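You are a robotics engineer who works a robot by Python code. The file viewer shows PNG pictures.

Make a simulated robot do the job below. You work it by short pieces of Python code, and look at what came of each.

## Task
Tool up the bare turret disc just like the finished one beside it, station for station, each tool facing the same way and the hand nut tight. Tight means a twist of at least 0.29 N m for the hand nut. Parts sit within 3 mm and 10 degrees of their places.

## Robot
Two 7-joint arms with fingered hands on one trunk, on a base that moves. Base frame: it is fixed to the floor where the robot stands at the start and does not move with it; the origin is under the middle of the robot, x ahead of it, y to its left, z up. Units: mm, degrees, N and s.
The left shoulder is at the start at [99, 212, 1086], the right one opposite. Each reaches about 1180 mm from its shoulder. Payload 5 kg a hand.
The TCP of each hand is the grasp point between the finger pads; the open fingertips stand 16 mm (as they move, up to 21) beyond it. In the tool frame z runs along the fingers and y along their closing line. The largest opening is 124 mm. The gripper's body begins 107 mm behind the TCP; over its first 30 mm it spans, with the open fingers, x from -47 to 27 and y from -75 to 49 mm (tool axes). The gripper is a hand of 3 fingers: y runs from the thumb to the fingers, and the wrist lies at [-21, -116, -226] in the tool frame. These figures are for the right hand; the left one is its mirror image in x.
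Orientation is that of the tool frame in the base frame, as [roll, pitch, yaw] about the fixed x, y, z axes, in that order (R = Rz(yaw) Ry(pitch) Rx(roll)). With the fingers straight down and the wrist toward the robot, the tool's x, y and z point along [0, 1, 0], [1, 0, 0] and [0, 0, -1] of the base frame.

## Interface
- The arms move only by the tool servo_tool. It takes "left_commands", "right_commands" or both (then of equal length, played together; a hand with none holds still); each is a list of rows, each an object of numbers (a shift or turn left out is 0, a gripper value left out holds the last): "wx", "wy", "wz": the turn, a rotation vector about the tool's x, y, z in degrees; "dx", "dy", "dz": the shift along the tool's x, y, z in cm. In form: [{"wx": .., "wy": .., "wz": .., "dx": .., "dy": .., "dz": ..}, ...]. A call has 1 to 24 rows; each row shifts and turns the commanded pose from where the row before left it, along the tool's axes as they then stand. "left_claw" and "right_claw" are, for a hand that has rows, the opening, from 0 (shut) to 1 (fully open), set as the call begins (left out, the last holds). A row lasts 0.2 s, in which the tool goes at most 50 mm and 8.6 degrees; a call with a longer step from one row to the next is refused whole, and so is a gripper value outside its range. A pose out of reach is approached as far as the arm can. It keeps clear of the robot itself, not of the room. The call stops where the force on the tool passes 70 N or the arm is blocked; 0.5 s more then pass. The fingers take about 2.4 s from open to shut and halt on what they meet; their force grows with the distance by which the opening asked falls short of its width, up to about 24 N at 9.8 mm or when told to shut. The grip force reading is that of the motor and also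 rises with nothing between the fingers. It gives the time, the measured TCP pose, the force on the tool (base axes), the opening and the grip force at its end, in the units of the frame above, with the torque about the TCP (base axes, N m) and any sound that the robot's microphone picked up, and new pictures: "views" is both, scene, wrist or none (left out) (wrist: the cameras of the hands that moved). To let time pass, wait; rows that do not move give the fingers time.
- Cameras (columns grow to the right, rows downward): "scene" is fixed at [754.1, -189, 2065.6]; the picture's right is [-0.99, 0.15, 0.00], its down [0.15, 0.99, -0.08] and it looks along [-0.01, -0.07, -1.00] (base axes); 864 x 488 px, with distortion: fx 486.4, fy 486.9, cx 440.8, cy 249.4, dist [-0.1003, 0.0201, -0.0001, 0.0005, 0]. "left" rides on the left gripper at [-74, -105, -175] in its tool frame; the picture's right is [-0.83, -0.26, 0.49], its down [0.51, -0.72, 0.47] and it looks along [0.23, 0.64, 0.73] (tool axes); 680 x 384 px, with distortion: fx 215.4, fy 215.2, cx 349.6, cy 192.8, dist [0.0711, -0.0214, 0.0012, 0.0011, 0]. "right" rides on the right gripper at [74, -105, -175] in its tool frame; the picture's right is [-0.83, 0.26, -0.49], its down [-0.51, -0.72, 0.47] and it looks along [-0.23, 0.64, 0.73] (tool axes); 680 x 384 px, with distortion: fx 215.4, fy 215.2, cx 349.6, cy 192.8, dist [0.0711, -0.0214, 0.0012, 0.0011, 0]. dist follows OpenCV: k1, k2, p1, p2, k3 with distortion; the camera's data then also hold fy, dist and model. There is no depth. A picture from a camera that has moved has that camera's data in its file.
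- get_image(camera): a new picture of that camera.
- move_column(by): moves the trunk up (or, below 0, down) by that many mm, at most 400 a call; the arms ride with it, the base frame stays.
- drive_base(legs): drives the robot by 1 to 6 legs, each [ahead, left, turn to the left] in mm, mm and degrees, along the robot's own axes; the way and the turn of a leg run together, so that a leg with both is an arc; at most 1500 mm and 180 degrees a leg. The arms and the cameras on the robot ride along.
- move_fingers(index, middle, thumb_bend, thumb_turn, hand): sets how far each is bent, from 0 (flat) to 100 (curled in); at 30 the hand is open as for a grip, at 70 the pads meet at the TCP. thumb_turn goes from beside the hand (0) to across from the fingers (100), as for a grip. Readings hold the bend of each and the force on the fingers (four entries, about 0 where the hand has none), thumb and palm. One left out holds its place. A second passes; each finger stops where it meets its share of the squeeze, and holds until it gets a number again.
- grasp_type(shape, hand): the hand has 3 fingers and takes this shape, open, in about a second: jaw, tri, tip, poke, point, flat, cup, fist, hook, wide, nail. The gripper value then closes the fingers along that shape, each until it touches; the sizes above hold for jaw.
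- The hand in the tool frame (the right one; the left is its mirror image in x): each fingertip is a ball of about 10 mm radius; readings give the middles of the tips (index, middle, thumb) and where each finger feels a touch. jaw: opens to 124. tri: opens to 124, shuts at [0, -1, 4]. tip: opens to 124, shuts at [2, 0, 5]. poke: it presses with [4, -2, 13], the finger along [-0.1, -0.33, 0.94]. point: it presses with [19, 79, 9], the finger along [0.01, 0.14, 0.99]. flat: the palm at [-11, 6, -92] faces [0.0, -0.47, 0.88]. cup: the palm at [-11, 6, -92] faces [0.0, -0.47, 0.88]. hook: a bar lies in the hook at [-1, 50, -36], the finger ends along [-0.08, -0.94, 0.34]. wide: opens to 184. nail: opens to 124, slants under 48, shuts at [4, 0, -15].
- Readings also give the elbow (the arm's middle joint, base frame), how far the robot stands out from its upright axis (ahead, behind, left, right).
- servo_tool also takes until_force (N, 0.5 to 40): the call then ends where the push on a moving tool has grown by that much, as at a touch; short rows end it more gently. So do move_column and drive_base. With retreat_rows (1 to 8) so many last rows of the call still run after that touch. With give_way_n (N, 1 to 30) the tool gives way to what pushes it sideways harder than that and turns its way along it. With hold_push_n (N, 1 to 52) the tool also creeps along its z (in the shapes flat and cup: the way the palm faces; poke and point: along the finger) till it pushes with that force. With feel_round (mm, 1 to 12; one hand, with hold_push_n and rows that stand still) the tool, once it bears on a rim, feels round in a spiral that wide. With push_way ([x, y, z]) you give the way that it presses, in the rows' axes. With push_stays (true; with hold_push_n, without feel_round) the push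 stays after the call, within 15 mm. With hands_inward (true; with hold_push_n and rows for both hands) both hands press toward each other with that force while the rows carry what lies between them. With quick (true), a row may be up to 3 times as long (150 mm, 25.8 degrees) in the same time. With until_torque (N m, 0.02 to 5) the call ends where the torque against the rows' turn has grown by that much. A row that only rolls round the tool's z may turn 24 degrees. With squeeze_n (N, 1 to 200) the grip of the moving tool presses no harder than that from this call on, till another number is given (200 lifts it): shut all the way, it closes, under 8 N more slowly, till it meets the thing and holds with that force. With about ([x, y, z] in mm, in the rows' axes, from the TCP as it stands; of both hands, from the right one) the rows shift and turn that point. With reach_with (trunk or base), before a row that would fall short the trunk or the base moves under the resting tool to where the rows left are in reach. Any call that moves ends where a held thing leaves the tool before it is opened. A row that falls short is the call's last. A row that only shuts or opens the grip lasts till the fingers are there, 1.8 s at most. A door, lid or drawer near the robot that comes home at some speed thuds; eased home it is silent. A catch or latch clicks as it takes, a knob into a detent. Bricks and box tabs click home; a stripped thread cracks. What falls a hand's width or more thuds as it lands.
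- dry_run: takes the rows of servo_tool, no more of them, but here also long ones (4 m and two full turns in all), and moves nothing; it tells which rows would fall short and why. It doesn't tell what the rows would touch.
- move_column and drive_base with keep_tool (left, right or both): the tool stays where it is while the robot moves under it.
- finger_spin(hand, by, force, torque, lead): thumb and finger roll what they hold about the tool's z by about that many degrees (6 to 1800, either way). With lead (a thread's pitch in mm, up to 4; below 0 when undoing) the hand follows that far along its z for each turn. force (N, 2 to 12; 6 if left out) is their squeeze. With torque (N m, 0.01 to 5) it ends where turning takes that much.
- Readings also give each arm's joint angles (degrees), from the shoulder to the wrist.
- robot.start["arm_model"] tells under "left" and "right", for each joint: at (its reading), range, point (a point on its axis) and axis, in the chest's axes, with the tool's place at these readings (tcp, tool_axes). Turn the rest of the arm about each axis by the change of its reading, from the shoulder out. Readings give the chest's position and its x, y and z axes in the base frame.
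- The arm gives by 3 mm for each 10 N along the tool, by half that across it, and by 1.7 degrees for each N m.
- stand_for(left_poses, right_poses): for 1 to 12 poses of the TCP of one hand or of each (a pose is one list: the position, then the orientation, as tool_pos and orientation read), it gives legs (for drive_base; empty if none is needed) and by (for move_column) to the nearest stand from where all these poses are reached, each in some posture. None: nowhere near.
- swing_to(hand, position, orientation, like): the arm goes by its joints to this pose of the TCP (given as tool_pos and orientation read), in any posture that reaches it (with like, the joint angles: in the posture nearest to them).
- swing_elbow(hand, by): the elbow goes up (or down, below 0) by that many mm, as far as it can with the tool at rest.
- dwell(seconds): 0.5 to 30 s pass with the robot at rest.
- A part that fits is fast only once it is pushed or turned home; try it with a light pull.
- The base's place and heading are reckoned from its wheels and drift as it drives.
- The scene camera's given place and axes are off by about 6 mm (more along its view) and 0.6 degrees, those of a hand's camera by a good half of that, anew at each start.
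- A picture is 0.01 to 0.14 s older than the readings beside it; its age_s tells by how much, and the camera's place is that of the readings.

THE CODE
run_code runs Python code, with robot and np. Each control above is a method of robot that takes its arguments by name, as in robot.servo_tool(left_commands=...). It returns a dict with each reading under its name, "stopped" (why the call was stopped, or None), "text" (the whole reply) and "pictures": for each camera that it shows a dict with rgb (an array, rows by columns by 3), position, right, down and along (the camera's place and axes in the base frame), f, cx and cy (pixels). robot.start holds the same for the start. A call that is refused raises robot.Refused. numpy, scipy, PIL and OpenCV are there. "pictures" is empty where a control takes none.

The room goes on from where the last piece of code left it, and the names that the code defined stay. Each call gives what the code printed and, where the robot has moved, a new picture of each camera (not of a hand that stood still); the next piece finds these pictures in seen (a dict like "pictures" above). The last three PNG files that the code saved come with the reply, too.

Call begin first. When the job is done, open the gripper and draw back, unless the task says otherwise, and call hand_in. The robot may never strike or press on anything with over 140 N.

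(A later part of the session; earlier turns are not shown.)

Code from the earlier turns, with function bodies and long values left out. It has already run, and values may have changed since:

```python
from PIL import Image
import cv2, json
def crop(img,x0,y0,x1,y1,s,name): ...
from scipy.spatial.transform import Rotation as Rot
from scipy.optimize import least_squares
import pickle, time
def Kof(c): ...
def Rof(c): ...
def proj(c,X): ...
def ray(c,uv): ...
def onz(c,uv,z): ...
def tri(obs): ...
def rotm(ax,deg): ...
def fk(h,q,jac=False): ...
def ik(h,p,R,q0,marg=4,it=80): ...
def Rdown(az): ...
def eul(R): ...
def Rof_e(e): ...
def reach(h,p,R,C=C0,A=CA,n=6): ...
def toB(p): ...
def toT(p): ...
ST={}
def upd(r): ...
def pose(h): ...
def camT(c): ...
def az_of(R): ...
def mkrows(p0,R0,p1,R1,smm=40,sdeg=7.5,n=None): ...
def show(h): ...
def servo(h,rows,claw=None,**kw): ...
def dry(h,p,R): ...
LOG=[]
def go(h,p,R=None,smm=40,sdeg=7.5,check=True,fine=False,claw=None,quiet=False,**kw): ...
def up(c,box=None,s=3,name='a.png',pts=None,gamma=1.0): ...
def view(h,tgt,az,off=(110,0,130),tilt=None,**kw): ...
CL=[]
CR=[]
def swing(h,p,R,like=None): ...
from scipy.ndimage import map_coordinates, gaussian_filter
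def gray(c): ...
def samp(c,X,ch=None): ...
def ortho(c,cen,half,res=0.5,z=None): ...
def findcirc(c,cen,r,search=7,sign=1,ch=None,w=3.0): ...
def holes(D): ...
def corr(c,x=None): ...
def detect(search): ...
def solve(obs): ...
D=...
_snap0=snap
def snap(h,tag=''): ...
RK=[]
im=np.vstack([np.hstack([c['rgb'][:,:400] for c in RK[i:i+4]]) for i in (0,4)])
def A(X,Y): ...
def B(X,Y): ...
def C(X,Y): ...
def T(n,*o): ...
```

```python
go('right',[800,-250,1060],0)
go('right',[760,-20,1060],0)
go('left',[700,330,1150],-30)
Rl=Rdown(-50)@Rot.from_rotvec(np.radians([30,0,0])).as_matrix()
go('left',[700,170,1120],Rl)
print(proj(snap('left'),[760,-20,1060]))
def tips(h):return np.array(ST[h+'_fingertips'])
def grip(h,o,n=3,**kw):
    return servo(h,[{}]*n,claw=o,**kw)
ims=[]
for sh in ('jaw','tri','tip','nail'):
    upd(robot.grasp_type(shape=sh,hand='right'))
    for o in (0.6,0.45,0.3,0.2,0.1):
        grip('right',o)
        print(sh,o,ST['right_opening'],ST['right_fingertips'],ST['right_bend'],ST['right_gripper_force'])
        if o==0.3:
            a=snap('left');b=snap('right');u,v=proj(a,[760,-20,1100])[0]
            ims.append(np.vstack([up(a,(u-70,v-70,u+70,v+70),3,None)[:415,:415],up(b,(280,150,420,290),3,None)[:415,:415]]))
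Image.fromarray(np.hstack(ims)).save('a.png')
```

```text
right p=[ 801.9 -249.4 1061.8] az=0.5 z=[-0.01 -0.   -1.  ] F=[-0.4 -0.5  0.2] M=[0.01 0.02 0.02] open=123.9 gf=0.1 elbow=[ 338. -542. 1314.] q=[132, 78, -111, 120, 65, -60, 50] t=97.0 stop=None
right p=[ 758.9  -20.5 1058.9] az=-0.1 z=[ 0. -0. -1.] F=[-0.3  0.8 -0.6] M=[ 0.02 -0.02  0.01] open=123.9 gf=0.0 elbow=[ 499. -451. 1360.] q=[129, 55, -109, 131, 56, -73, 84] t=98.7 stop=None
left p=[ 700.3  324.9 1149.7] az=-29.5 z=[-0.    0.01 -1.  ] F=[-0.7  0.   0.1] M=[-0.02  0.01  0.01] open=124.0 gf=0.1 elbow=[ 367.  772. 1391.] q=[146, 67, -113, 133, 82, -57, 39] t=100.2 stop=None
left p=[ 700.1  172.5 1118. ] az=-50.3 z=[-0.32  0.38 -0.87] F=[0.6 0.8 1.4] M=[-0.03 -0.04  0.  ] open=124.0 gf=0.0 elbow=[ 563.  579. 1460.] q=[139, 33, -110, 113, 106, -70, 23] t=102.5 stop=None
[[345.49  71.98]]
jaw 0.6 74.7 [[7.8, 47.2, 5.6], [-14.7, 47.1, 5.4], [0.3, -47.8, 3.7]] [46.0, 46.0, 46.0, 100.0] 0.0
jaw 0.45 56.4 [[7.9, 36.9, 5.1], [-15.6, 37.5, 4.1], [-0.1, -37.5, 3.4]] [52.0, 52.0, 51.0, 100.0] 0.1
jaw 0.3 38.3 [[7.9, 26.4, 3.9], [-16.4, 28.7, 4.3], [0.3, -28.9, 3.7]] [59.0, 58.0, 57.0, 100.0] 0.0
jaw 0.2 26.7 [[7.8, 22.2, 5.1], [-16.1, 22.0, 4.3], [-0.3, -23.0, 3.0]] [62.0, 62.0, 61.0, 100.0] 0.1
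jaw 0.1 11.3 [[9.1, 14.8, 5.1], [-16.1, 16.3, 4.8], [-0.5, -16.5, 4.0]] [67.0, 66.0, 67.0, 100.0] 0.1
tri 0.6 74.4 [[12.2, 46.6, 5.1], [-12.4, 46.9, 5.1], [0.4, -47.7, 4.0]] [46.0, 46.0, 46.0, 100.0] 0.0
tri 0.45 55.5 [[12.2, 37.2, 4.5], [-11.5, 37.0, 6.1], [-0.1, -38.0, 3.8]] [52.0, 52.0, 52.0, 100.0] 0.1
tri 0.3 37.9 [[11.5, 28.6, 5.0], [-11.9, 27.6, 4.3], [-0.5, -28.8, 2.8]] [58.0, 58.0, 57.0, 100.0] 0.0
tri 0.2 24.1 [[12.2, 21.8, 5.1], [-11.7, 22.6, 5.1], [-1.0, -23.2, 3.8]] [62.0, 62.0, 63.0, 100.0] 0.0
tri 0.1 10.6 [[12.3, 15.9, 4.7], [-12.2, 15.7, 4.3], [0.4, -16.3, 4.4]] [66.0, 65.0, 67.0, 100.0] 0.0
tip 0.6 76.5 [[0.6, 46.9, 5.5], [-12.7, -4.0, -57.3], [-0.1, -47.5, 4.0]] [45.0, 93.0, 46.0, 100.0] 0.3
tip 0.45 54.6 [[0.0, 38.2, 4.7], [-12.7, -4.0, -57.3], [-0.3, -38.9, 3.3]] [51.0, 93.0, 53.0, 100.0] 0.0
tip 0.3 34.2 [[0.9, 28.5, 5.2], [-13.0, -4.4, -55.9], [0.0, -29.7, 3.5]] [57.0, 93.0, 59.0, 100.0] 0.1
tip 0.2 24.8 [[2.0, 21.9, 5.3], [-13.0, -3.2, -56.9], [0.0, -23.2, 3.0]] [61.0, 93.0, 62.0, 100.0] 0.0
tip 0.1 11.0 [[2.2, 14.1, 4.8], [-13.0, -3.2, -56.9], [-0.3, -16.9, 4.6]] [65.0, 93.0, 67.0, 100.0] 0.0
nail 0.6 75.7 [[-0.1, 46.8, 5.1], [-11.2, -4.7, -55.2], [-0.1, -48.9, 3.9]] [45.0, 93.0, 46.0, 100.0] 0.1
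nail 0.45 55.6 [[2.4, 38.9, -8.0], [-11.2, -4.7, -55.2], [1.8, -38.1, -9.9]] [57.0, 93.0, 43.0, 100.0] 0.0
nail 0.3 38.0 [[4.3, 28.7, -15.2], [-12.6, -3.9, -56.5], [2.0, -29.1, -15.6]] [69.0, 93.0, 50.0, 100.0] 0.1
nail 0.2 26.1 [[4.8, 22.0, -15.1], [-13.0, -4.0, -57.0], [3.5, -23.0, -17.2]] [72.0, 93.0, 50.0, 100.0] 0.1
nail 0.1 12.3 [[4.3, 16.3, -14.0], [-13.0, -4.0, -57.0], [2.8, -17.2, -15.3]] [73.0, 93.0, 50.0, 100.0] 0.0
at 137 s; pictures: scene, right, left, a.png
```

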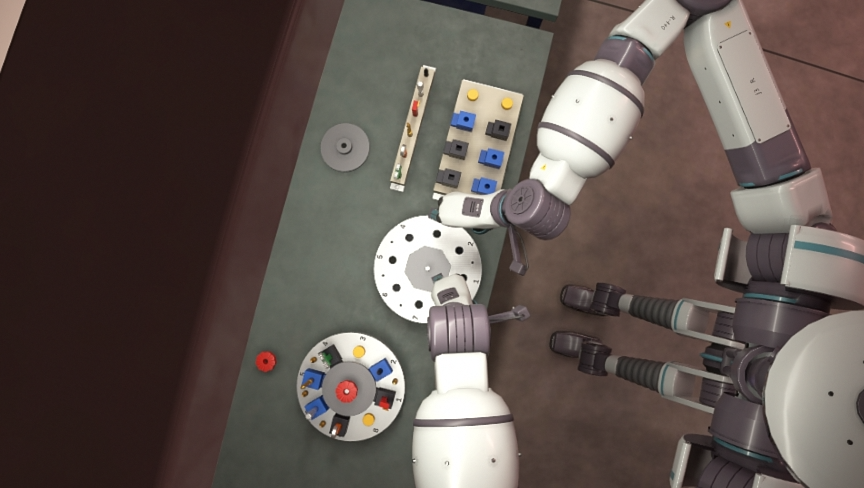

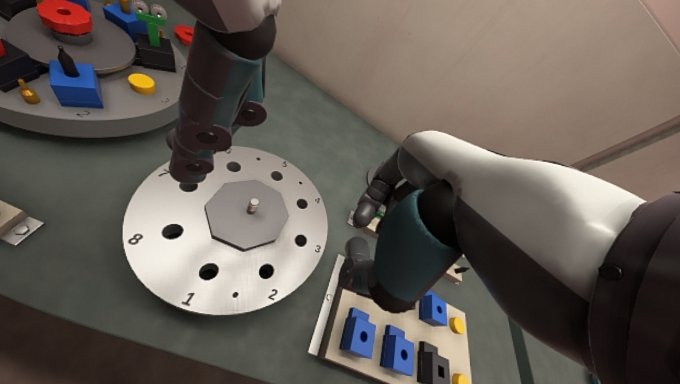

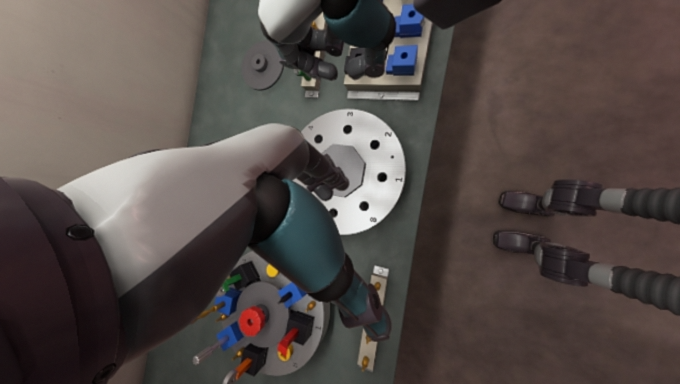

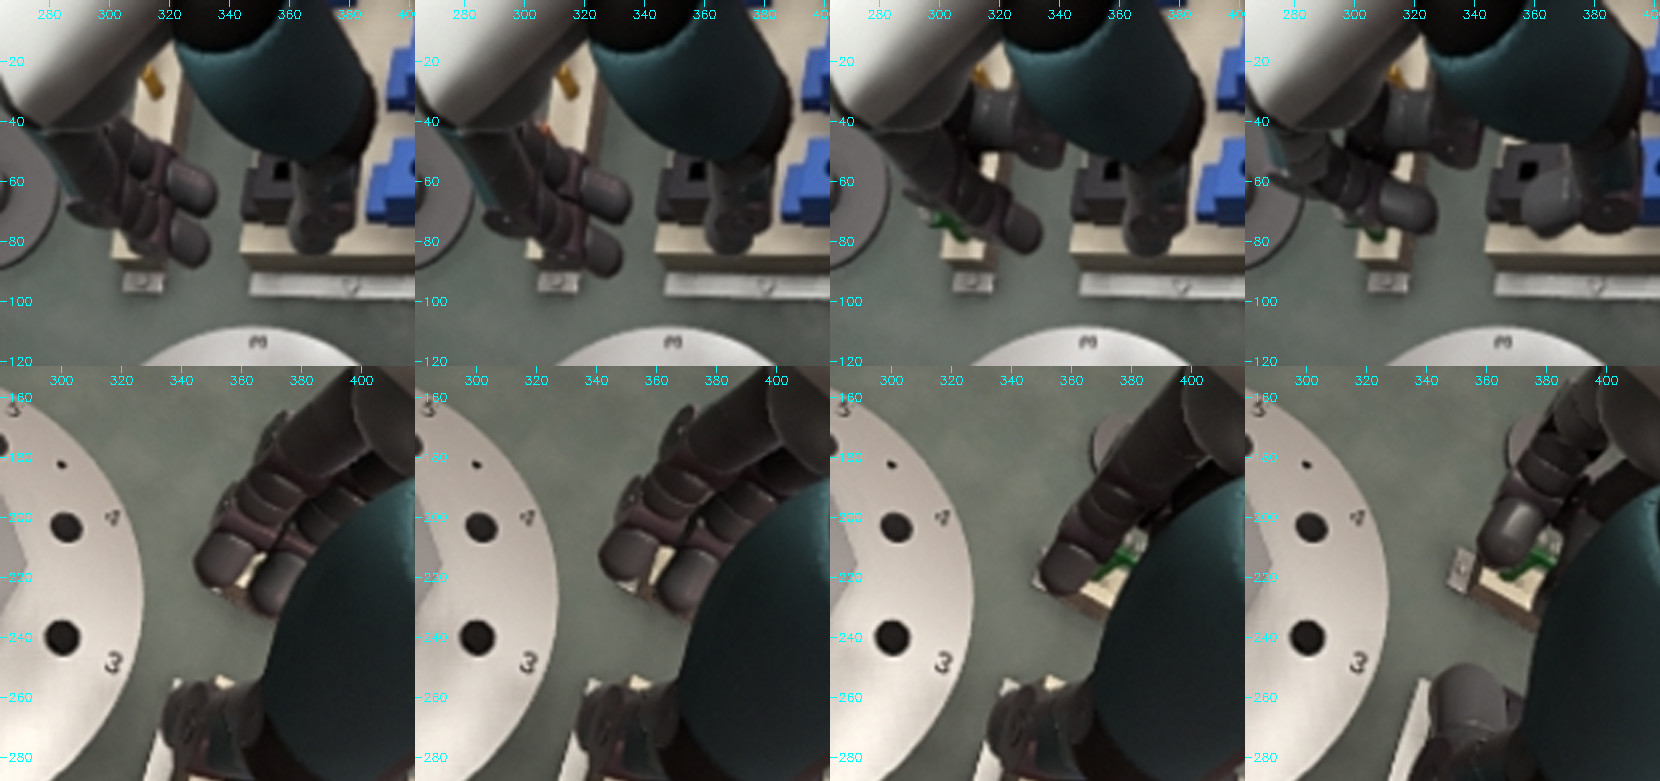

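```python
go('left',[700,300,1150],-30)
go('left',[700,480,1100],-10)
def pr_(c,X):  # fast projection
    R=c.get('_R')
    if R is None or c.get('_Rk') is not c['right']:
        R=c['_R']=Rof(c);c['_Rk']=c['right']
    Y=(X-c['position'])@R.T;x=Y[:,0]/Y[:,2];y=Y[:,1]/Y[:,2];r2=x*x+y*y
    k1,k2,p1,p2,k3=c['dist'];f=1+k1*r2+k2*r2*r2
    return np.c_[c['f']*(x*f+2*p1*x*y+p2*(r2+2*x*x))+c['cx'],c['fy']*(y*f+p1*(r2+2*y*y)+2*p2*x*y)+c['cy']]
def seg(a,b,n=8,m=0.12):
    a=np.array(a,float);b=np.array(b,float);t=np.linspace(m,1-m,n)[:,None]
    return a+(b-a)*t,np.tile((b-a)/np.linalg.norm(b-a),(n,1))
def circ(cen,r,n=20,a0=0,a1=360):
    a=np.radians(np.linspace(a0,a1,n,endpoint=False))
    return np.array(cen,float)+r*np.c_[np.cos(a),np.sin(a),0*a],np.c_[-np.sin(a),np.cos(a),0*a]
def rect(x0,x1,y0,y1,z,n=8,m=0.12):
    P=[(x0,y0,z),(x1,y0,z),(x1,y1,z),(x0,y1,z)]
    return cat([seg(P[i],P[(i+1)%4],n,m) for i in range(4)])
def cat(l): return np.vstack([a for a,b in l]),np.vstack([b for a,b in l])
def xf(m,p,R): return m[0]@R.T+np.array(p,float),m[1]@R.T
def Rz(d):
    a=np.radians(d);return np.array([[np.cos(a),-np.sin(a),0],[np.sin(a),np.cos(a),0],[0,0,1]])
def edges(c,m,w=3,thr=5,mask=None):
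    X,Tn=m;uv=pr_(c,X);t=pr_(c,X+Tn*.5)-uv;t/=np.linalg.norm(t,axis=1,keepdims=True)+1e-9;n=np.c_[-t[:,1],t[:,0]]
    s=np.arange(-w-.5,w+.51,.25)
    if 'f3' not in c:c['f3']=[gaussian_filter(c['rgb'][...,k].astype(float),0.4) for k in range(3)]
    P=uv[:,None]+n[:,None]*s[None,:,None]
    pr=0
    for o in (-.7,0,.7):
        Q=P+t[:,None]*o
        pr=pr+np.stack([map_coordinates(g,[Q[...,1],Q[...,0]],order=1,cval=np.nan) for g in c['f3']],-1)/3
    g=np.linalg.norm(pr[:,4:]-pr[:,:-4],axis=-1);sm=s[2:-2]
    bad=np.isnan(g).any(1);g=np.nan_to_num(g)
    k=np.argmax(g*np.exp(-(sm/(1.3*w))**2/2),axis=1);i=np.arange(len(k))
    win=np.abs(sm[None]-sm[k][:,None])<=1.01
    gm=(g*win).max(1);wt=np.clip(g-0.5*gm[:,None],0,None)*win
    e=(wt*sm).sum(1)/(wt.sum(1)+1e-9)
    ok=(~bad)&(gm>thr)&(np.abs(e)<w-.2)
    tgt=uv+n*e[:,None]
    if mask is not None:
        ii=np.clip(np.round(tgt).astype(int),0,[c['rgb'].shape[1]-1,c['rgb'].shape[0]-1]);ok&=~mask[ii[:,1],ii[:,0]]
    return tgt,n,ok
def pert(c,d):
    # d: small shift (mm) and turn (deg) of the camera about its hand's TCP
    e=dict(c);dR=Rot.from_rotvec(np.radians(d[3:])).as_matrix();p=c['pose'][0]
    e['position']=p+d[:3]+dR@(c['position']-p)
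    e['right'],e['down'],e['along']=Rof(c)@dR.T
    return e
def handmask(h):
    m=np.zeros((384,680),np.uint8)
    poly=np.array([(345,165),(400,128),(440,125),(680,185),(680,384),(600,384),(470,290),(400,320),(345,350),(310,345),(312,300),(345,250),(365,215),(350,200)])
    if h=='left':poly=np.c_[705-poly[:,0],poly[:,1]];poly[poly[:,0]<30,0]=0
    cv2.fillPoly(m,[poly.astype(np.int32)],1);return m>0
HM={h:handmask(h) for h in('left','right')}
def fitm(views,model,x0,sig=None,ws=(4,3,2,2),free=True,mask=True,thr=5,verbose=True,psig=(0.45,0.1)):
    x0=np.array(x0,float);n=len(x0);nv=len(views)
    x=np.r_[x0,np.zeros(6*nv if free else 0)]
    def cams(x):return [pert(c,x[n+6*i:n+6*i+6]) for i,c in enumerate(views)] if free else views
    for c in views:
        if 'f3' not in c:c['f3']=[gaussian_filter(c['rgb'][...,k].astype(float),0.4) for k in range(3)]
    for w in ws:
        E=[edges(c,model(x[:n],c),w,thr,(HM[c['h']] if mask is True else c.get('mask') if mask=='own' else None) if c['h']!='scene' else None) for c in cams(x)]
        def res(x):
            o=[]
            for c,(tg,nn,ok) in zip(cams(x),E):
                o.append(((pr_(c,model(x[:n],c)[0][ok])-tg[ok])*nn[ok]).sum(1)/0.3)
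            o=np.concatenate(o);o=np.sign(o)*np.sqrt(2*np.log1p(o*o/2))*0.5
            pri=[(x[n:].reshape(-1,6)/np.repeat(psig,3)).ravel()]
            if sig is not None:pri.append((x[:n]-x0)/np.array(sig))
            return np.concatenate([o]+pri)
        s=least_squares(res,x,max_nfev=15);x=s.x
    cs=cams(x)
    rr=np.concatenate([((pr_(c,model(x[:n],c)[0][ok])-tg[ok])*nn[ok]).sum(1) for c,(tg,nn,ok) in zip(cs,E)])
    sd=np.sqrt(np.diag(np.linalg.pinv(s.jac.T@s.jac)))[:n]
    if verbose:print('fit',x[:n].round(2),'sd',sd.round(2),'n',len(rr),'med|r|',np.median(np.abs(rr)).round(2))
    return x[:n],cs
def ov(c,m,s=6,pad=14,name=None,size=None,gamma=1.0):
    uv=pr_(c,m[0] if isinstance(m,tuple) else np.atleast_2d(np.array(m,float)));a=uv.min(0)-pad;b=uv.max(0)+pad
    if size:
        ce=(a+b)/2;ce=np.clip(ce,size/2,[c['rgb'].shape[1]-size/2,c['rgb'].shape[0]-size/2]);a=np.floor(ce-size/2);b=a+size
    return up(c,(a[0],a[1],b[0],b[1]),s,name,uv,gamma)
def tile(ims,nc,name):
    h=max(i.shape[0] for i in ims);w=max(i.shape[1] for i in ims)
    ims=[np.pad(i,((0,h-i.shape[0]),(0,w-i.shape[1]),(0,0))) for i in ims]
    while len(ims)%nc:ims.append(np.zeros_like(ims[0]))
    Image.fromarray(np.vstack([np.hstack(ims[i:i+nc]) for i in range(0,len(ims),nc)])).save(name)
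KIND=['b','k','b','k','k','b']
def htop(kind,a=21,b=21,w=18,rb=6.2,sb=6.2):
    return cat([rect(-a,b,-w,w,0),circ((0,0,0),rb,16) if kind=='b' else rect(-sb,sb,-sb,sb,0,4,.2)])
def mrack(x,c):
    z,a,b,w,rb,sb,zp,rp=x[:8];l=[]
    for i,k in enumerate(KIND):
        u,v,t=x[8+3*i:11+3*i];l.append(xf(htop(k,a,b,w,rb,sb),(u,v,z),Rz(t)))
    for i in range(2):
        l.append(circ((x[26+2*i],x[27+2*i],zp),rp,24))
    return cat(l)
x0=[909,21,21,18,6.2,6.2,884,14, 714.3,-142,.6, 804.1,-141,.6, 715.2,-216.3,.6, 804.6,-215.8,.6, 716.1,-291.6,.6, 806.3,-290.7,.6, 717.1,-367,807,-366]
t0=time.time()
xr,cs=fitm(RK[:5],mrack,x0,ws=(3,2,2));print(time.time()-t0)
up(cs[1],(0,80,360,340),4,'a.png',pr_(cs[1],mrack(xr,0)[0]));up(cs[3],(160,130,360,384),4,'b.png',pr_(cs[3],mrack(xr,0)[0]));
```

```text
left p=[ 696.5  300.1 1149.4] az=-30.5 z=[ 0.01 -0.01 -1.  ] F=[-0.4 -0.3 -0.5] M=[-0.04  0.    0.03] open=124.0 gf=0.0 elbow=[ 385.  761. 1400.] q=[146, 64, -114, 134, 80, -55, 43] t=138.0 stop=None
left p=[ 700.8  481.8 1104.2] az=-9.7 z=[-0.01  0.01 -1.  ] F=[-0.1 -0.1  0.5] M=[-0.03 -0.01  0.  ] open=124.0 gf=0.1 elbow=[ 262.  812. 1315.] q=[144, 84, -116, 131, 72, -63, 42] t=140.2 stop=None
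fit [ 908.33   20.87   19.79   18.02    6.34    6.54  886.45   13.77  714.81 -141.34    0.2   805.33 -140.56    0.72  715.52 -216.48    0.25  806.04 -215.72
    0.45  715.89 -291.78    0.92  806.75 -290.97    0.63  717.29 -367.5   808.03 -366.28] sd [0.63 0.08 0.09 0.05 0.04 0.05 1.   0.09 0.26 0.4  0.3  0.34 0.41 0.32 0.24 0.27 0.33 0.33 0.28 0.34 0.24 0.24 0.49 0.32 0.23 0.34 0.29 0.37 0.54 0.41] n 1409 med|r| 0.17
23.0467791557312
at 140 s; pictures: scene, left, a.png, b.png
```

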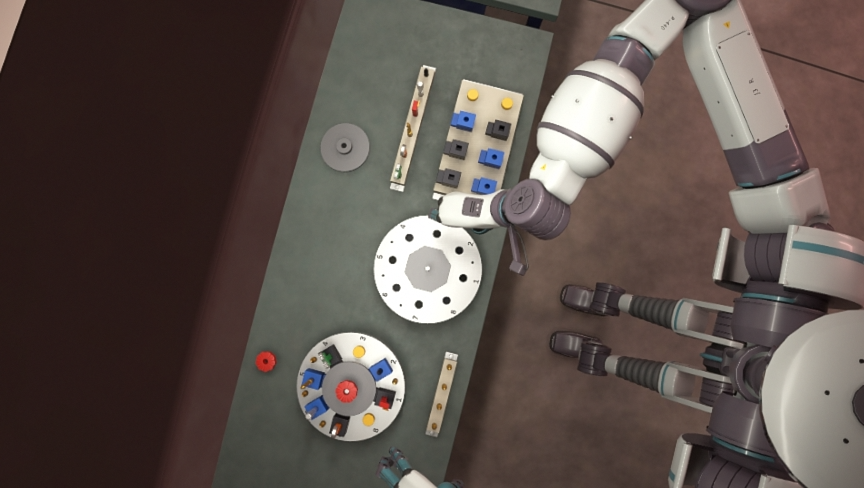

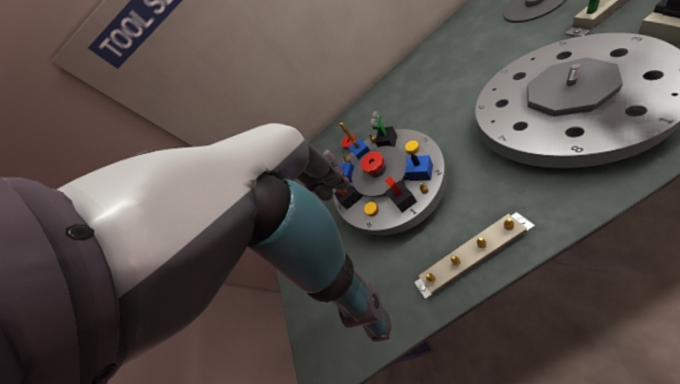

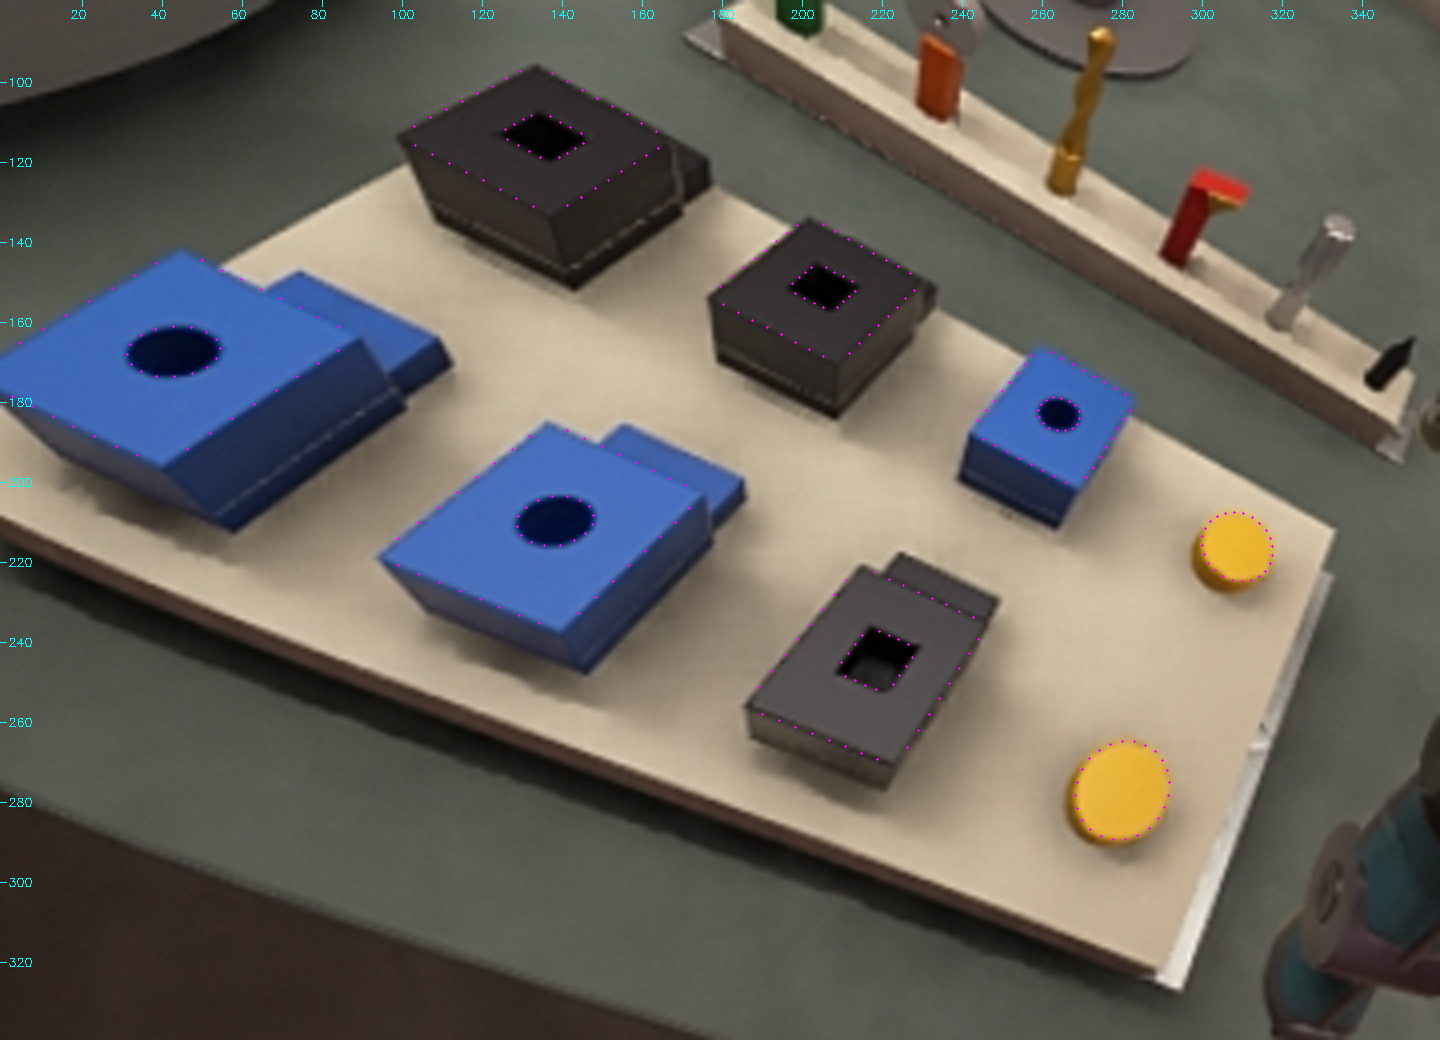

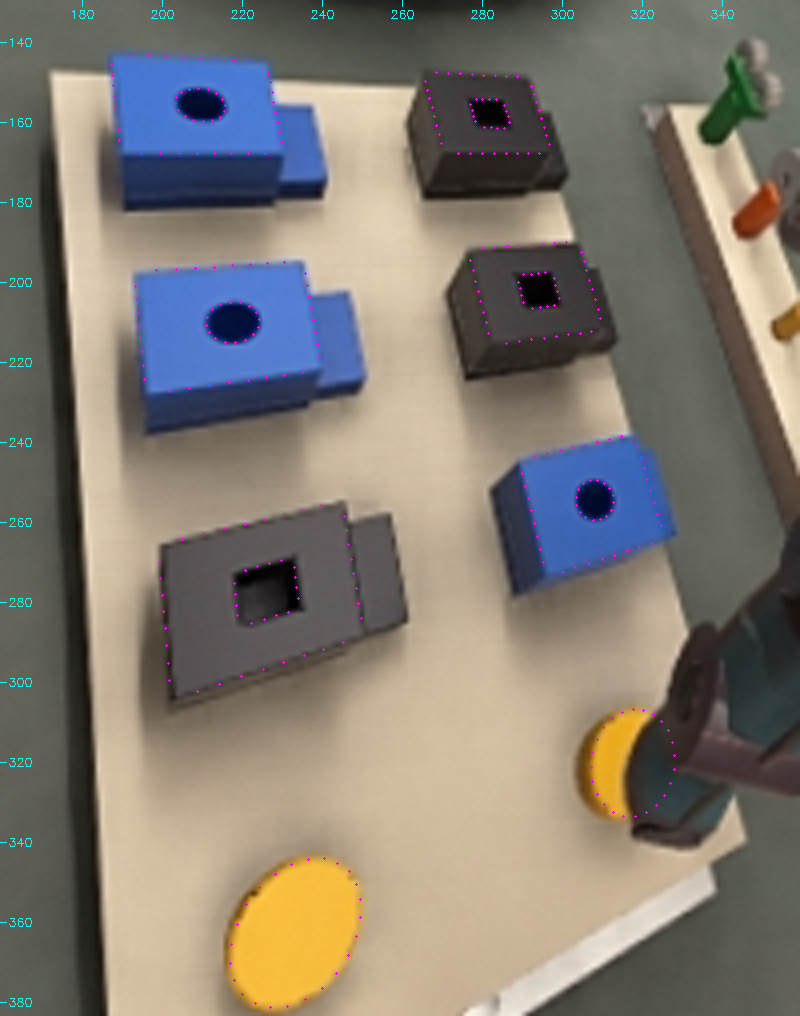

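```python
HP=[xr[8+3*i:11+3*i] for i in range(6)];PL=[xr[26:28],xr[28:30]]
RKc=cs
def vis_seg(c,a,b,normals,n=6):
    a=np.array(a,float);b=np.array(b,float);d=c['position']-(a+b)/2
    return any(np.dot(d,nn)/np.linalg.norm(d)>0.05 for nn in normals)
def mtoe(x,c):
    zb,zt,L,wt=x;l=[]
    for i in (0,2,4):
        u,v,t=HP[i];R=Rz(t);p=np.array([u,v,0])
        l+= [xf(seg((L,-wt,zt),(L,wt,zt)),p,R),xf(seg((27,-wt,zt),(L,-wt,zt),3),p,R)]
        cl=R.T@(c['position']-p)
        if cl[1]<-45: l.append(xf(seg((-20.9,-18,zb),(19.8,-18,zb)),p,R))
        if cl[0]<-45: l.append(xf(seg((-20.9,-18,zb),(-20.9,18,zb)),p,R))
    return cat(l)
xt,_=fitm(RKc[:4],mtoe,[877,888,35,16],free=False,ws=(3,2))
def mrk(x,c):
    z,u0,u1,v0,v1=x
    return xf(cat([seg((u1,v0,z),(u1,v0+90,z),12),seg((u0,v0,z),(u1,v0,z),12),seg((u0,v0,z),(u0,v1,z),20)]),(762,-254,0),Rz(.55))
xk,_=fitm(RKc[:4],mrk,[875,-82,81,-148,148],sig=[9,9,9,9,1],free=False,ws=(3,2))
DV=[corr(c) for c in (CR[3],CR[4],CR[8],CR[9],CR[10],CR[11],CL[2],CL[3],CL[4])]
def mdisc(D=D,rim=False):
    H=holes(D);l=[circ(H[k],9.9 if isinstance(k,int) else 2.8,14 if isinstance(k,int) else 8) for k in H]
    return cat(l)
MD=mdisc()
DV=[fitm([c],lambda x,c:MD,[],ws=(3,2),verbose=False)[1][0] for c in DV]
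def moct(x,c):
    ap,z,rs,zs,ro=x;l=[];hw=ap*np.tan(np.pi/8)
    for k in range(8): l.append(xf(seg((ap,-hw,z),(ap,hw,z)),(D[0],D[1],0),Rz(D[3]+45*k)))
    l.append(circ((D[0],D[1],zs),rs,12));l.append(circ(D[:3],ro,40))
    return cat(l)
xo,_=fitm(DV,moct,[52,910,6,945,130],free=False,ws=(4,3,2))
ov(DV[3],moct(xo,0),4,name='a.png');
up(RKc[1],(0,80,360,340),4,'b.png',np.vstack([pr_(RKc[1],mtoe(xt,RKc[1])[0]),pr_(RKc[1],mrk(xk,0)[0])]));
```

```text
fit [874.18 888.29  35.33  15.98] sd [0.23 0.45 0.17 0.15] n 252 med|r| 0.2
fit [ 872.67  -82.13   81.54 -149.54  148.  ] sd [0.74 0.08 0.54 0.32 1.  ] n 135 med|r| 0.1
fit [ 51.72 915.25   4.81 946.79 129.65] sd [0.03 0.08 0.06 0.16 0.03] n 1017 med|r| 0.14
at 140 s; pictures: a.png, b.png
```

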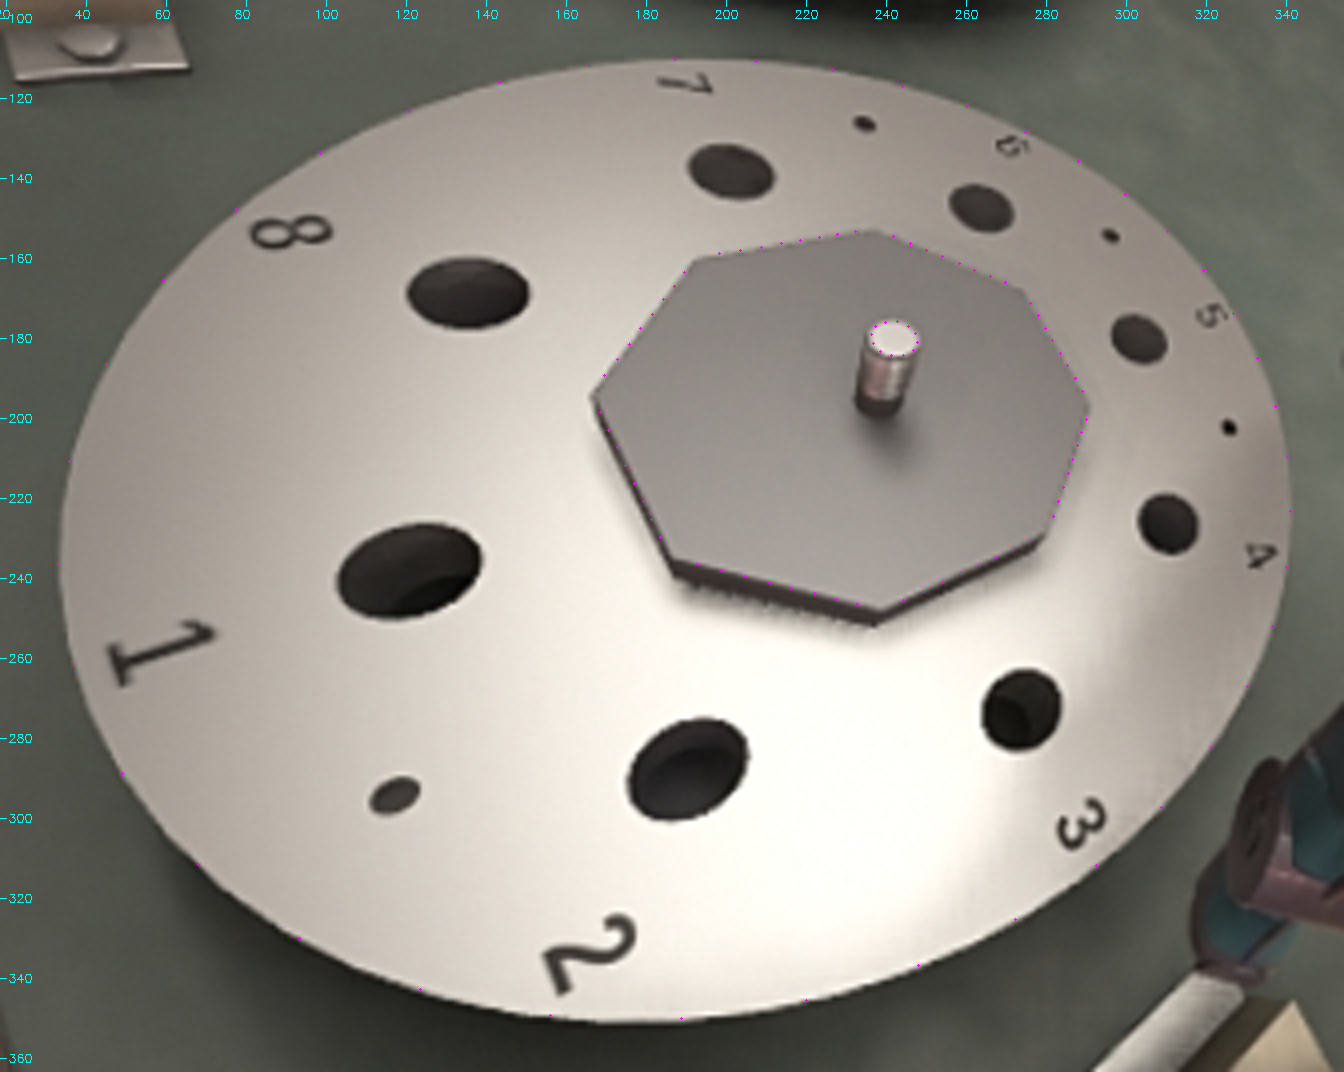

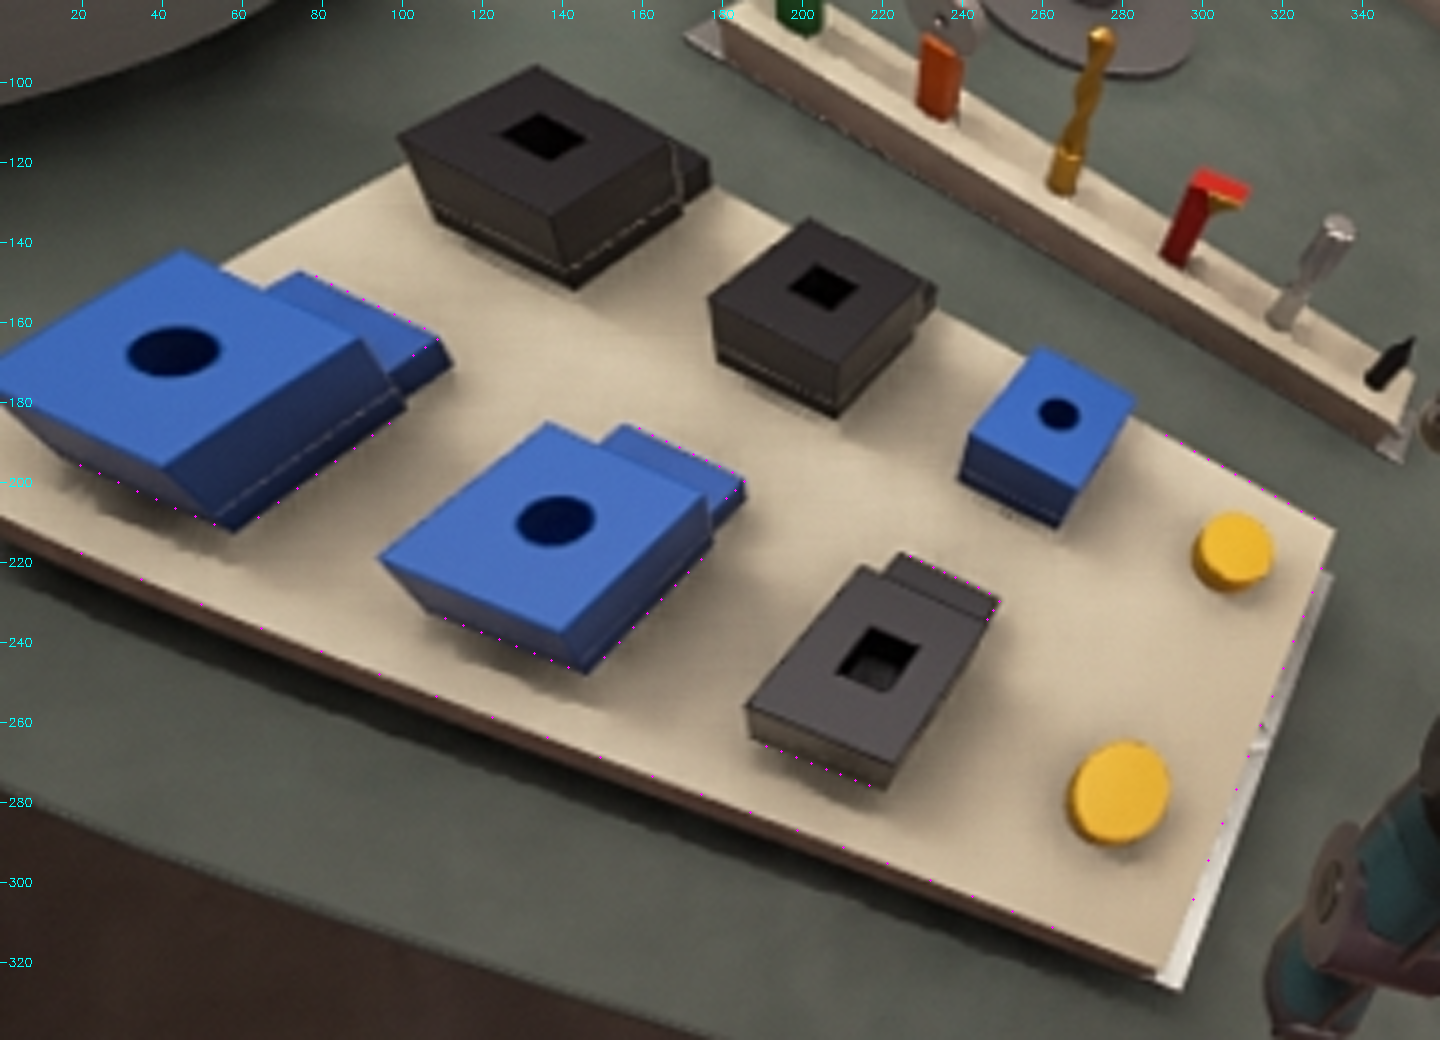

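```python
H=holes(D);ZD=D[2];ZR=874.3
def dryp(h,wps,verbose=False):
    p0,R0=pose(h);rows=[];lab=[]
    for i,(p,R) in enumerate(wps):
        if np.isscalar(R):R=Rdown(R)
        p=np.array(p,float);n=max(1,int(np.ceil(np.degrees(np.linalg.norm(Rot.from_matrix(R0.T@R).as_rotvec()))/30)))
        rr=mkrows(p0,R0,p,R,n=n);rows+=rr;lab+=[i]*n;p0,R0=p,R
    t=robot.dry_run(**{h+'_commands':rows})['text'].split('\n')[0]
    return t if t.startswith('every') else t+' '+str(lab)
upd(robot.grasp_type(shape='tri',hand='right'));grip('right',0.45)
for st,i,a0,a1 in [(1,4,0,0),(2,0,0,45),(4,1,0,135),(4,1,-90,45),(5,5,-90,90),(5,0,-90,90),(5,0,0,179),(5,0,179,0),(6,2,90,-45),(6,0,179,45),(7,3,90,0)]:
    u,v,_=HP[i];x,y,_=H[st]
    print(st,a0,a1,dryp('right',[((u,v,990),a0),((u,v,904),a0),((u,v,1000),a0),((x,y,1000),a1),((x,y,930),a1)]))
```

```text
1 0 0 every row is in reach
2 0 45 every row is in reach
4 0 135 every row is in reach
4 -90 45 every row is in reach
5 -90 90 every row is in reach
5 -90 90 every row is in reach
5 0 179 every row is in reach
5 179 0 every row is in reach
6 90 -45 every row is in reach
6 179 45 every row is in reach
7 90 0 every row is in reach
at 143 s; pictures: scene, right
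```

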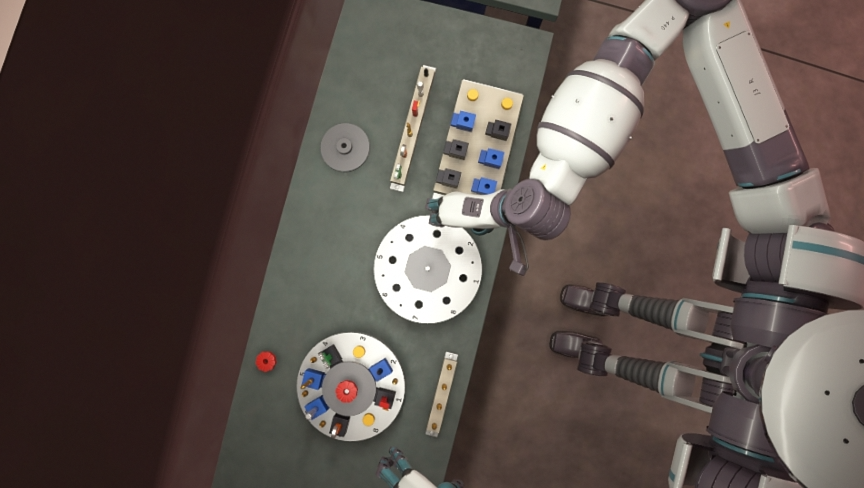

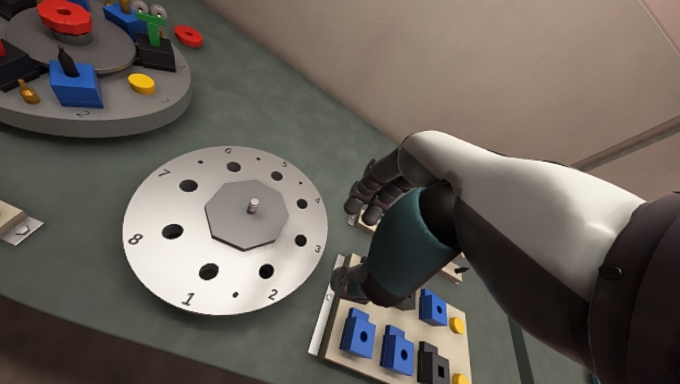

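```python
u,v,t=HP[4]
go('right',[u,v,1000],t)
go('right',[u,v,950],t)
def Pz(h):
    p,R=pose(h);return np.r_[p,az_of(R),np.degrees(R[:2,2])].round(2)
for i in range(5):
    servo('right',[{}]);print('zero',Pz('right'),ST['time_s'])
for i in range(6):
    servo('right',[{'dx':0.05}]);print('dx.5',Pz('right'),ST['time_s'])
for i in range(6):
    servo('right',[{'dx':-0.05}]);print('dx-.5',Pz('right'),ST['time_s'])
for i in range(3):
    upd(robot.dwell(seconds=1));print('dwell',Pz('right'),ST['right_wrist_force'])
print(ST['text'])
```

```text
right p=[ 715.7 -290.   998.7] az=0.5 z=[ 0.    0.01 -1.  ] F=[ 0.4 -0.2  0.3] M=[-0.01  0.01 -0.02] open=54.8 gf=0.1 elbow=[ 240. -560. 1277.] q=[124, 90, -110, 128, 58, -56, 49] t=145.5 stop=None
right p=[ 717.4 -292.5  949.9] az=1.0 z=[ 0.   -0.01 -1.  ] F=[-0.9  1.   0.7] M=[-0.02 -0.01 -0.01] open=54.8 gf=0.2 elbow=[ 248. -560. 1278.] q=[120, 89, -112, 126, 51, -51, 52] t=146.4 stop=None
zero [ 716.41 -291.69  950.6     1.      0.11   -0.5 ] 146.6
zero [ 716.85 -291.72  950.4     1.      0.11   -0.5 ] 146.9
zero [ 716.63 -291.7   950.6     1.      0.11   -0.5 ] 147.2
zero [ 716.76 -291.76  950.5     1.      0.11   -0.5 ] 147.5
zero [ 716.67 -291.79  950.6     1.      0.11   -0.5 ] 147.8
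dx.5 [ 716.76 -291.76  950.6     1.      0.11   -0.5 ] 148.1
dx.5 [ 716.76 -291.76  950.6     1.      0.11   -0.5 ] 148.4
dx.5 [ 717.24 -292.64  948.6     1.      0.11   -0.5 ] 149.0
dx.5 [ 717.33 -292.6   948.6     1.      0.11   -0.5 ] 149.3
dx.5 [ 716.85 -291.18  950.6     1.      0.11   -0.5 ] 150.0
dx.5 [ 716.57 -291.29  949.9     1.      0.11   -0.5 ] 150.4
dx-.5 [ 715.73 -292.4   950.6     1.      0.11   -0.5 ] 150.9
dx-.5 [ 715.69 -292.31  950.6     1.      0.11   -0.5 ] 151.2
dx-.5 [ 715.69 -292.31  950.6     1.      0.11   -0.5 ] 151.5
dx-.5 [ 716.65 -294.62  950.9     1.      0.11   -0.5 ] 151.9
dx-.5 [ 716.56 -294.66  950.9     1.      0.11   -0.5 ] 152.2
dx-.5 [ 716.1  -294.85  951.      1.      0.11   -0.5 ] 152.7
dwell [ 716.06 -294.76  951.      1.      0.11   -0.5 ] [-0.4, -0.2, -0.1]
dwell [ 716.06 -294.76  951.      1.      0.11   -0.5 ] [-0.1, 0.3, 1.1]
dwell [ 716.06 -294.76  951.      1.      0.11   -0.5 ] [0.7, 0.1, -0.9]
time_s: 155.7
left_tool_pos: [831.9, 174.1, 1104.0]
left_orientation: [-179.5, -0.4, 57.9]
left_wrist_force: [-0.1, 0.4, 0.6]
left_mean force: [-0.13, -0.18, -0.12]
left_moment: [0.01, 0.02, 0.03]
left_opening: 124.0
left_gripper_force: 0.2
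left_shape: jaw
left_bend: [30.0, 30.0, 30.0, 97.0]
left_finger forces: [0.1, 0.0, 0.1, 0.1, 0.0, 0.1]
left_fingertips: [[-9.1, 70.8, 4.3], [15.9, 72.3, 5.5], [-0.8, -72.1, 2.6]]
left_joint angles: [144.2, 83.4, -116.6, 131.2, 72.0, -62.7, 41.7]
left_elbow: [550.4, 646.5, 1315.8]
right_tool_pos: [547.8, -547.3, 951.0]
right_orientation: [179.9, 0.5, 68.4]
right_wrist_force: [0.7, 0.1, -0.9]
right_mean force: [-0.08, -0.2, -0.11]
right_moment: [0.0, 0.04, -0.01]
right_opening: 54.8
right_gripper_force: 0.2
right_shape: tri
right_bend: [52.0, 52.0, 52.0, 100.0]
right_finger forces: [0.0, 0.1, 0.0, 0.0, 0.1, 0.1]
right_fingertips: [[12.5, 37.1, 4.5], [-13.1, 37.3, 4.3], [-0.1, -39.0, 2.5]]
right_joint angles: [119.4, 89.2, -112.2, 126.5, 51.4, -50.9, 51.7]
right_elbow: [11.3, -613.7, 1278.0]
trunk travel left (down, up): [-476.0, 87.0]
robot x, y, heading: [168.2, 66.9, -21.4]
stands out: [676.0, 260.0, 767.0, 770.0]
chest position: [208.6, 50.0, 1294.7]
chest axes: [[0.8582, -0.337, -0.3873], [0.3655, 0.9308, 0.0], [0.3605, -0.1416, 0.922]]
at 156 s; pictures: scene, right
```

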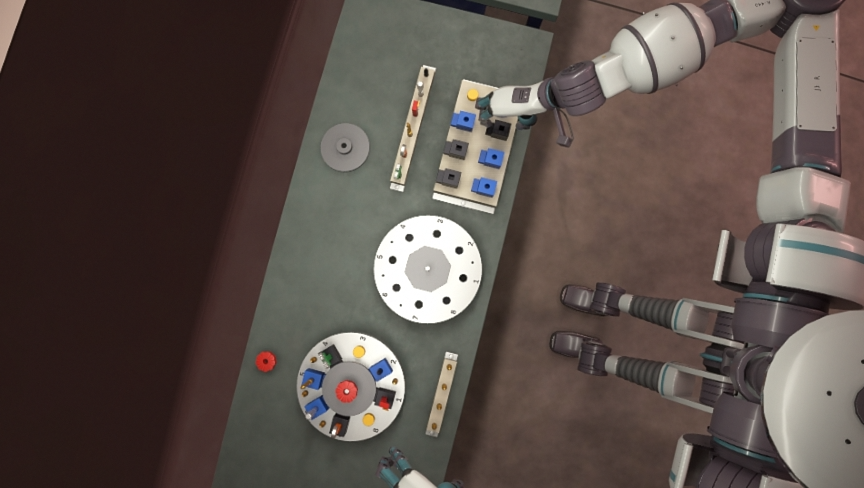

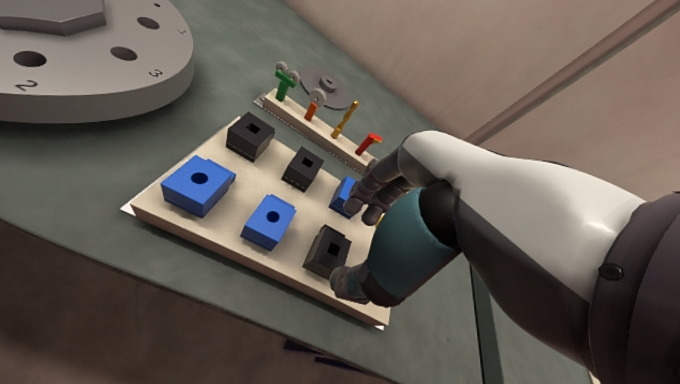

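```python
ZH=908.3
HPOS={i:(np.array([HP[i][0],HP[i][1],ZH]),HP[i][2]) for i in range(6)}  # holder tops: place, toe heading
def hmodel(i):
    return htop(KIND[i],20.9,19.8,18,6.35,6.5)
def landmarks(c,skip=(),holes_skip=(),rack=True,disc=True):
    l=[]
    for i,(p,t) in HPOS.items():
        if i in skip or p is None:continue
        if (p[1]<-100 and rack) or (p[1]>-100 and disc): l.append(xf(hmodel(i),p,Rz(t)))
    if disc:
        for k in H:
            if k in holes_skip or k in FILLED:continue
            l.append(circ(H[k],9.9 if isinstance(k,int) else 2.8,14 if isinstance(k,int) else 8))
        l.append(circ(D[:3],129.65,60))
        if not CLAMP_ON:
            for k in range(8): l.append(xf(seg((51.72,-21.4,915.2),(51.72,21.4,915.2)),(D[0],D[1],0),Rz(D[3]+45*k)))
    m=cat(l)
    Y=(m[0]-c['position'])@Rof(c).T
    ok=(Y[:,2]>30)&(np.abs(Y[:,0])<1.5*Y[:,2])&(np.abs(Y[:,1])<.87*Y[:,2])
    return m[0][ok],m[1][ok]
FILLED=set();CLAMP_ON=False
def refine(c,m,ws=(3,2,1.5),psig=(0.8,0.12),verbose=False):
    d=np.zeros(6)
    if 'f3' not in c:c['f3']=[gaussian_filter(c['rgb'][...,k].astype(float),0.4) for k in range(3)]
    for w in ws:
        tg,nn,ok=edges(pert(c,d),m,w,8,c.get('mask',HM[c['h']]))
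        def res(d):
            o=((pr_(pert(c,d),m[0][ok])-tg[ok])*nn[ok]).sum(1)/0.3
            return np.r_[np.sign(o)*np.sqrt(2*np.log1p(o*o/2))*0.5,d/np.repeat(psig,3)]
        s=least_squares(res,d,max_nfev=20);d=s.x
    e=pert(c,d);p,R=c['pose'];e['pose']=(p+d[:3],Rot.from_rotvec(np.radians(d[3:])).as_matrix()@R);e['d']=d
    rr=((pr_(e,m[0][ok])-tg[ok])*nn[ok]).sum(1)
    e['q']=(int(ok.sum()),round(float(np.median(np.abs(rr))),2));e['sd']=np.sqrt(np.diag(np.linalg.inv(s.jac.T@s.jac)))
    if verbose:print('refine d',d.round(2),'sd',e['sd'].round(2),e['q'])
    return e
def locate(h,verbose=False,**kw):
    c=snap(h);return refine(c,landmarks(c,**kw),verbose=verbose)
def Pv(e):
    p,R=e['pose'];return np.r_[p,az_of(R),np.degrees(R[:2,2])].round(2)
e=locate('right',True,skip=(5,),disc=False);print(Pv(e))
for d in [0.05]*6+[-0.05]*4+[0,0]:
    servo('right',[{'dx':d},{}]);e=locate('right',skip=(5,),disc=False);print(d,Pz('right'),Pv(e),e['q'])
```

```text
refine d [-0.22 -0.74 -0.53  0.02 -0.05 -0.11] sd [0.19 0.13 0.31 0.1  0.09 0.06] (218, 0.11)
[ 715.84 -295.49  950.47    0.89    0.15   -0.48]
0.05 [ 716.06 -294.76  951.      1.      0.11   -0.5 ] [ 715.84 -295.49  950.46    0.89    0.16   -0.48] (218, 0.12)
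0.05 [ 717.03 -293.7   950.      1.      0.11   -0.5 ] [ 716.58 -292.94  949.3     0.98    0.17   -0.49] (221, 0.13)
0.05 [ 716.98 -293.83  950.      1.      0.11   -0.5 ] [ 716.49 -293.03  949.28    0.99    0.16   -0.48] (222, 0.12)
0.05 [ 718.   -291.35  949.9     1.      0.11   -0.5 ] [ 717.19 -291.62  949.27    0.95    0.15   -0.52] (221, 0.13)
0.05 [ 717.81 -291.43  949.9     1.      0.11   -0.5 ] [ 717.03 -291.72  949.33    0.95    0.16   -0.51] (219, 0.13)
0.05 [ 716.21 -290.69  949.9     1.      0.11   -0.5 ] [ 716.19 -290.29  950.27    0.9     0.18   -0.44] (217, 0.11)
-0.05 [ 715.54 -292.48  950.      1.      0.11   -0.5 ] [ 714.89 -291.34  949.67    0.99    0.16   -0.47] (219, 0.11)
-0.05 [ 715.32 -291.16  949.5     1.      0.11   -0.5 ] [ 714.71 -292.63  949.38    0.88    0.18   -0.49] (220, 0.12)
-0.05 [ 717.04 -291.64  950.6     1.      0.11   -0.5 ] [ 716.01 -291.56  950.2     0.93    0.16   -0.46] (219, 0.12)
-0.05 [ 717.04 -291.64  950.6     1.      0.11   -0.5 ] [ 716.02 -291.63  950.27    0.94    0.16   -0.46] (218, 0.11)
0 [ 716.95 -291.68  950.6     1.      0.11   -0.5 ] [ 716.01 -291.63  950.2     0.94    0.16   -0.46] (220, 0.12)
0 [ 716.95 -291.68  950.6     1.      0.11   -0.5 ] [ 715.97 -291.57  950.21    0.94    0.16   -0.46] (220, 0.12)
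at 162 s; pictures: scene
```

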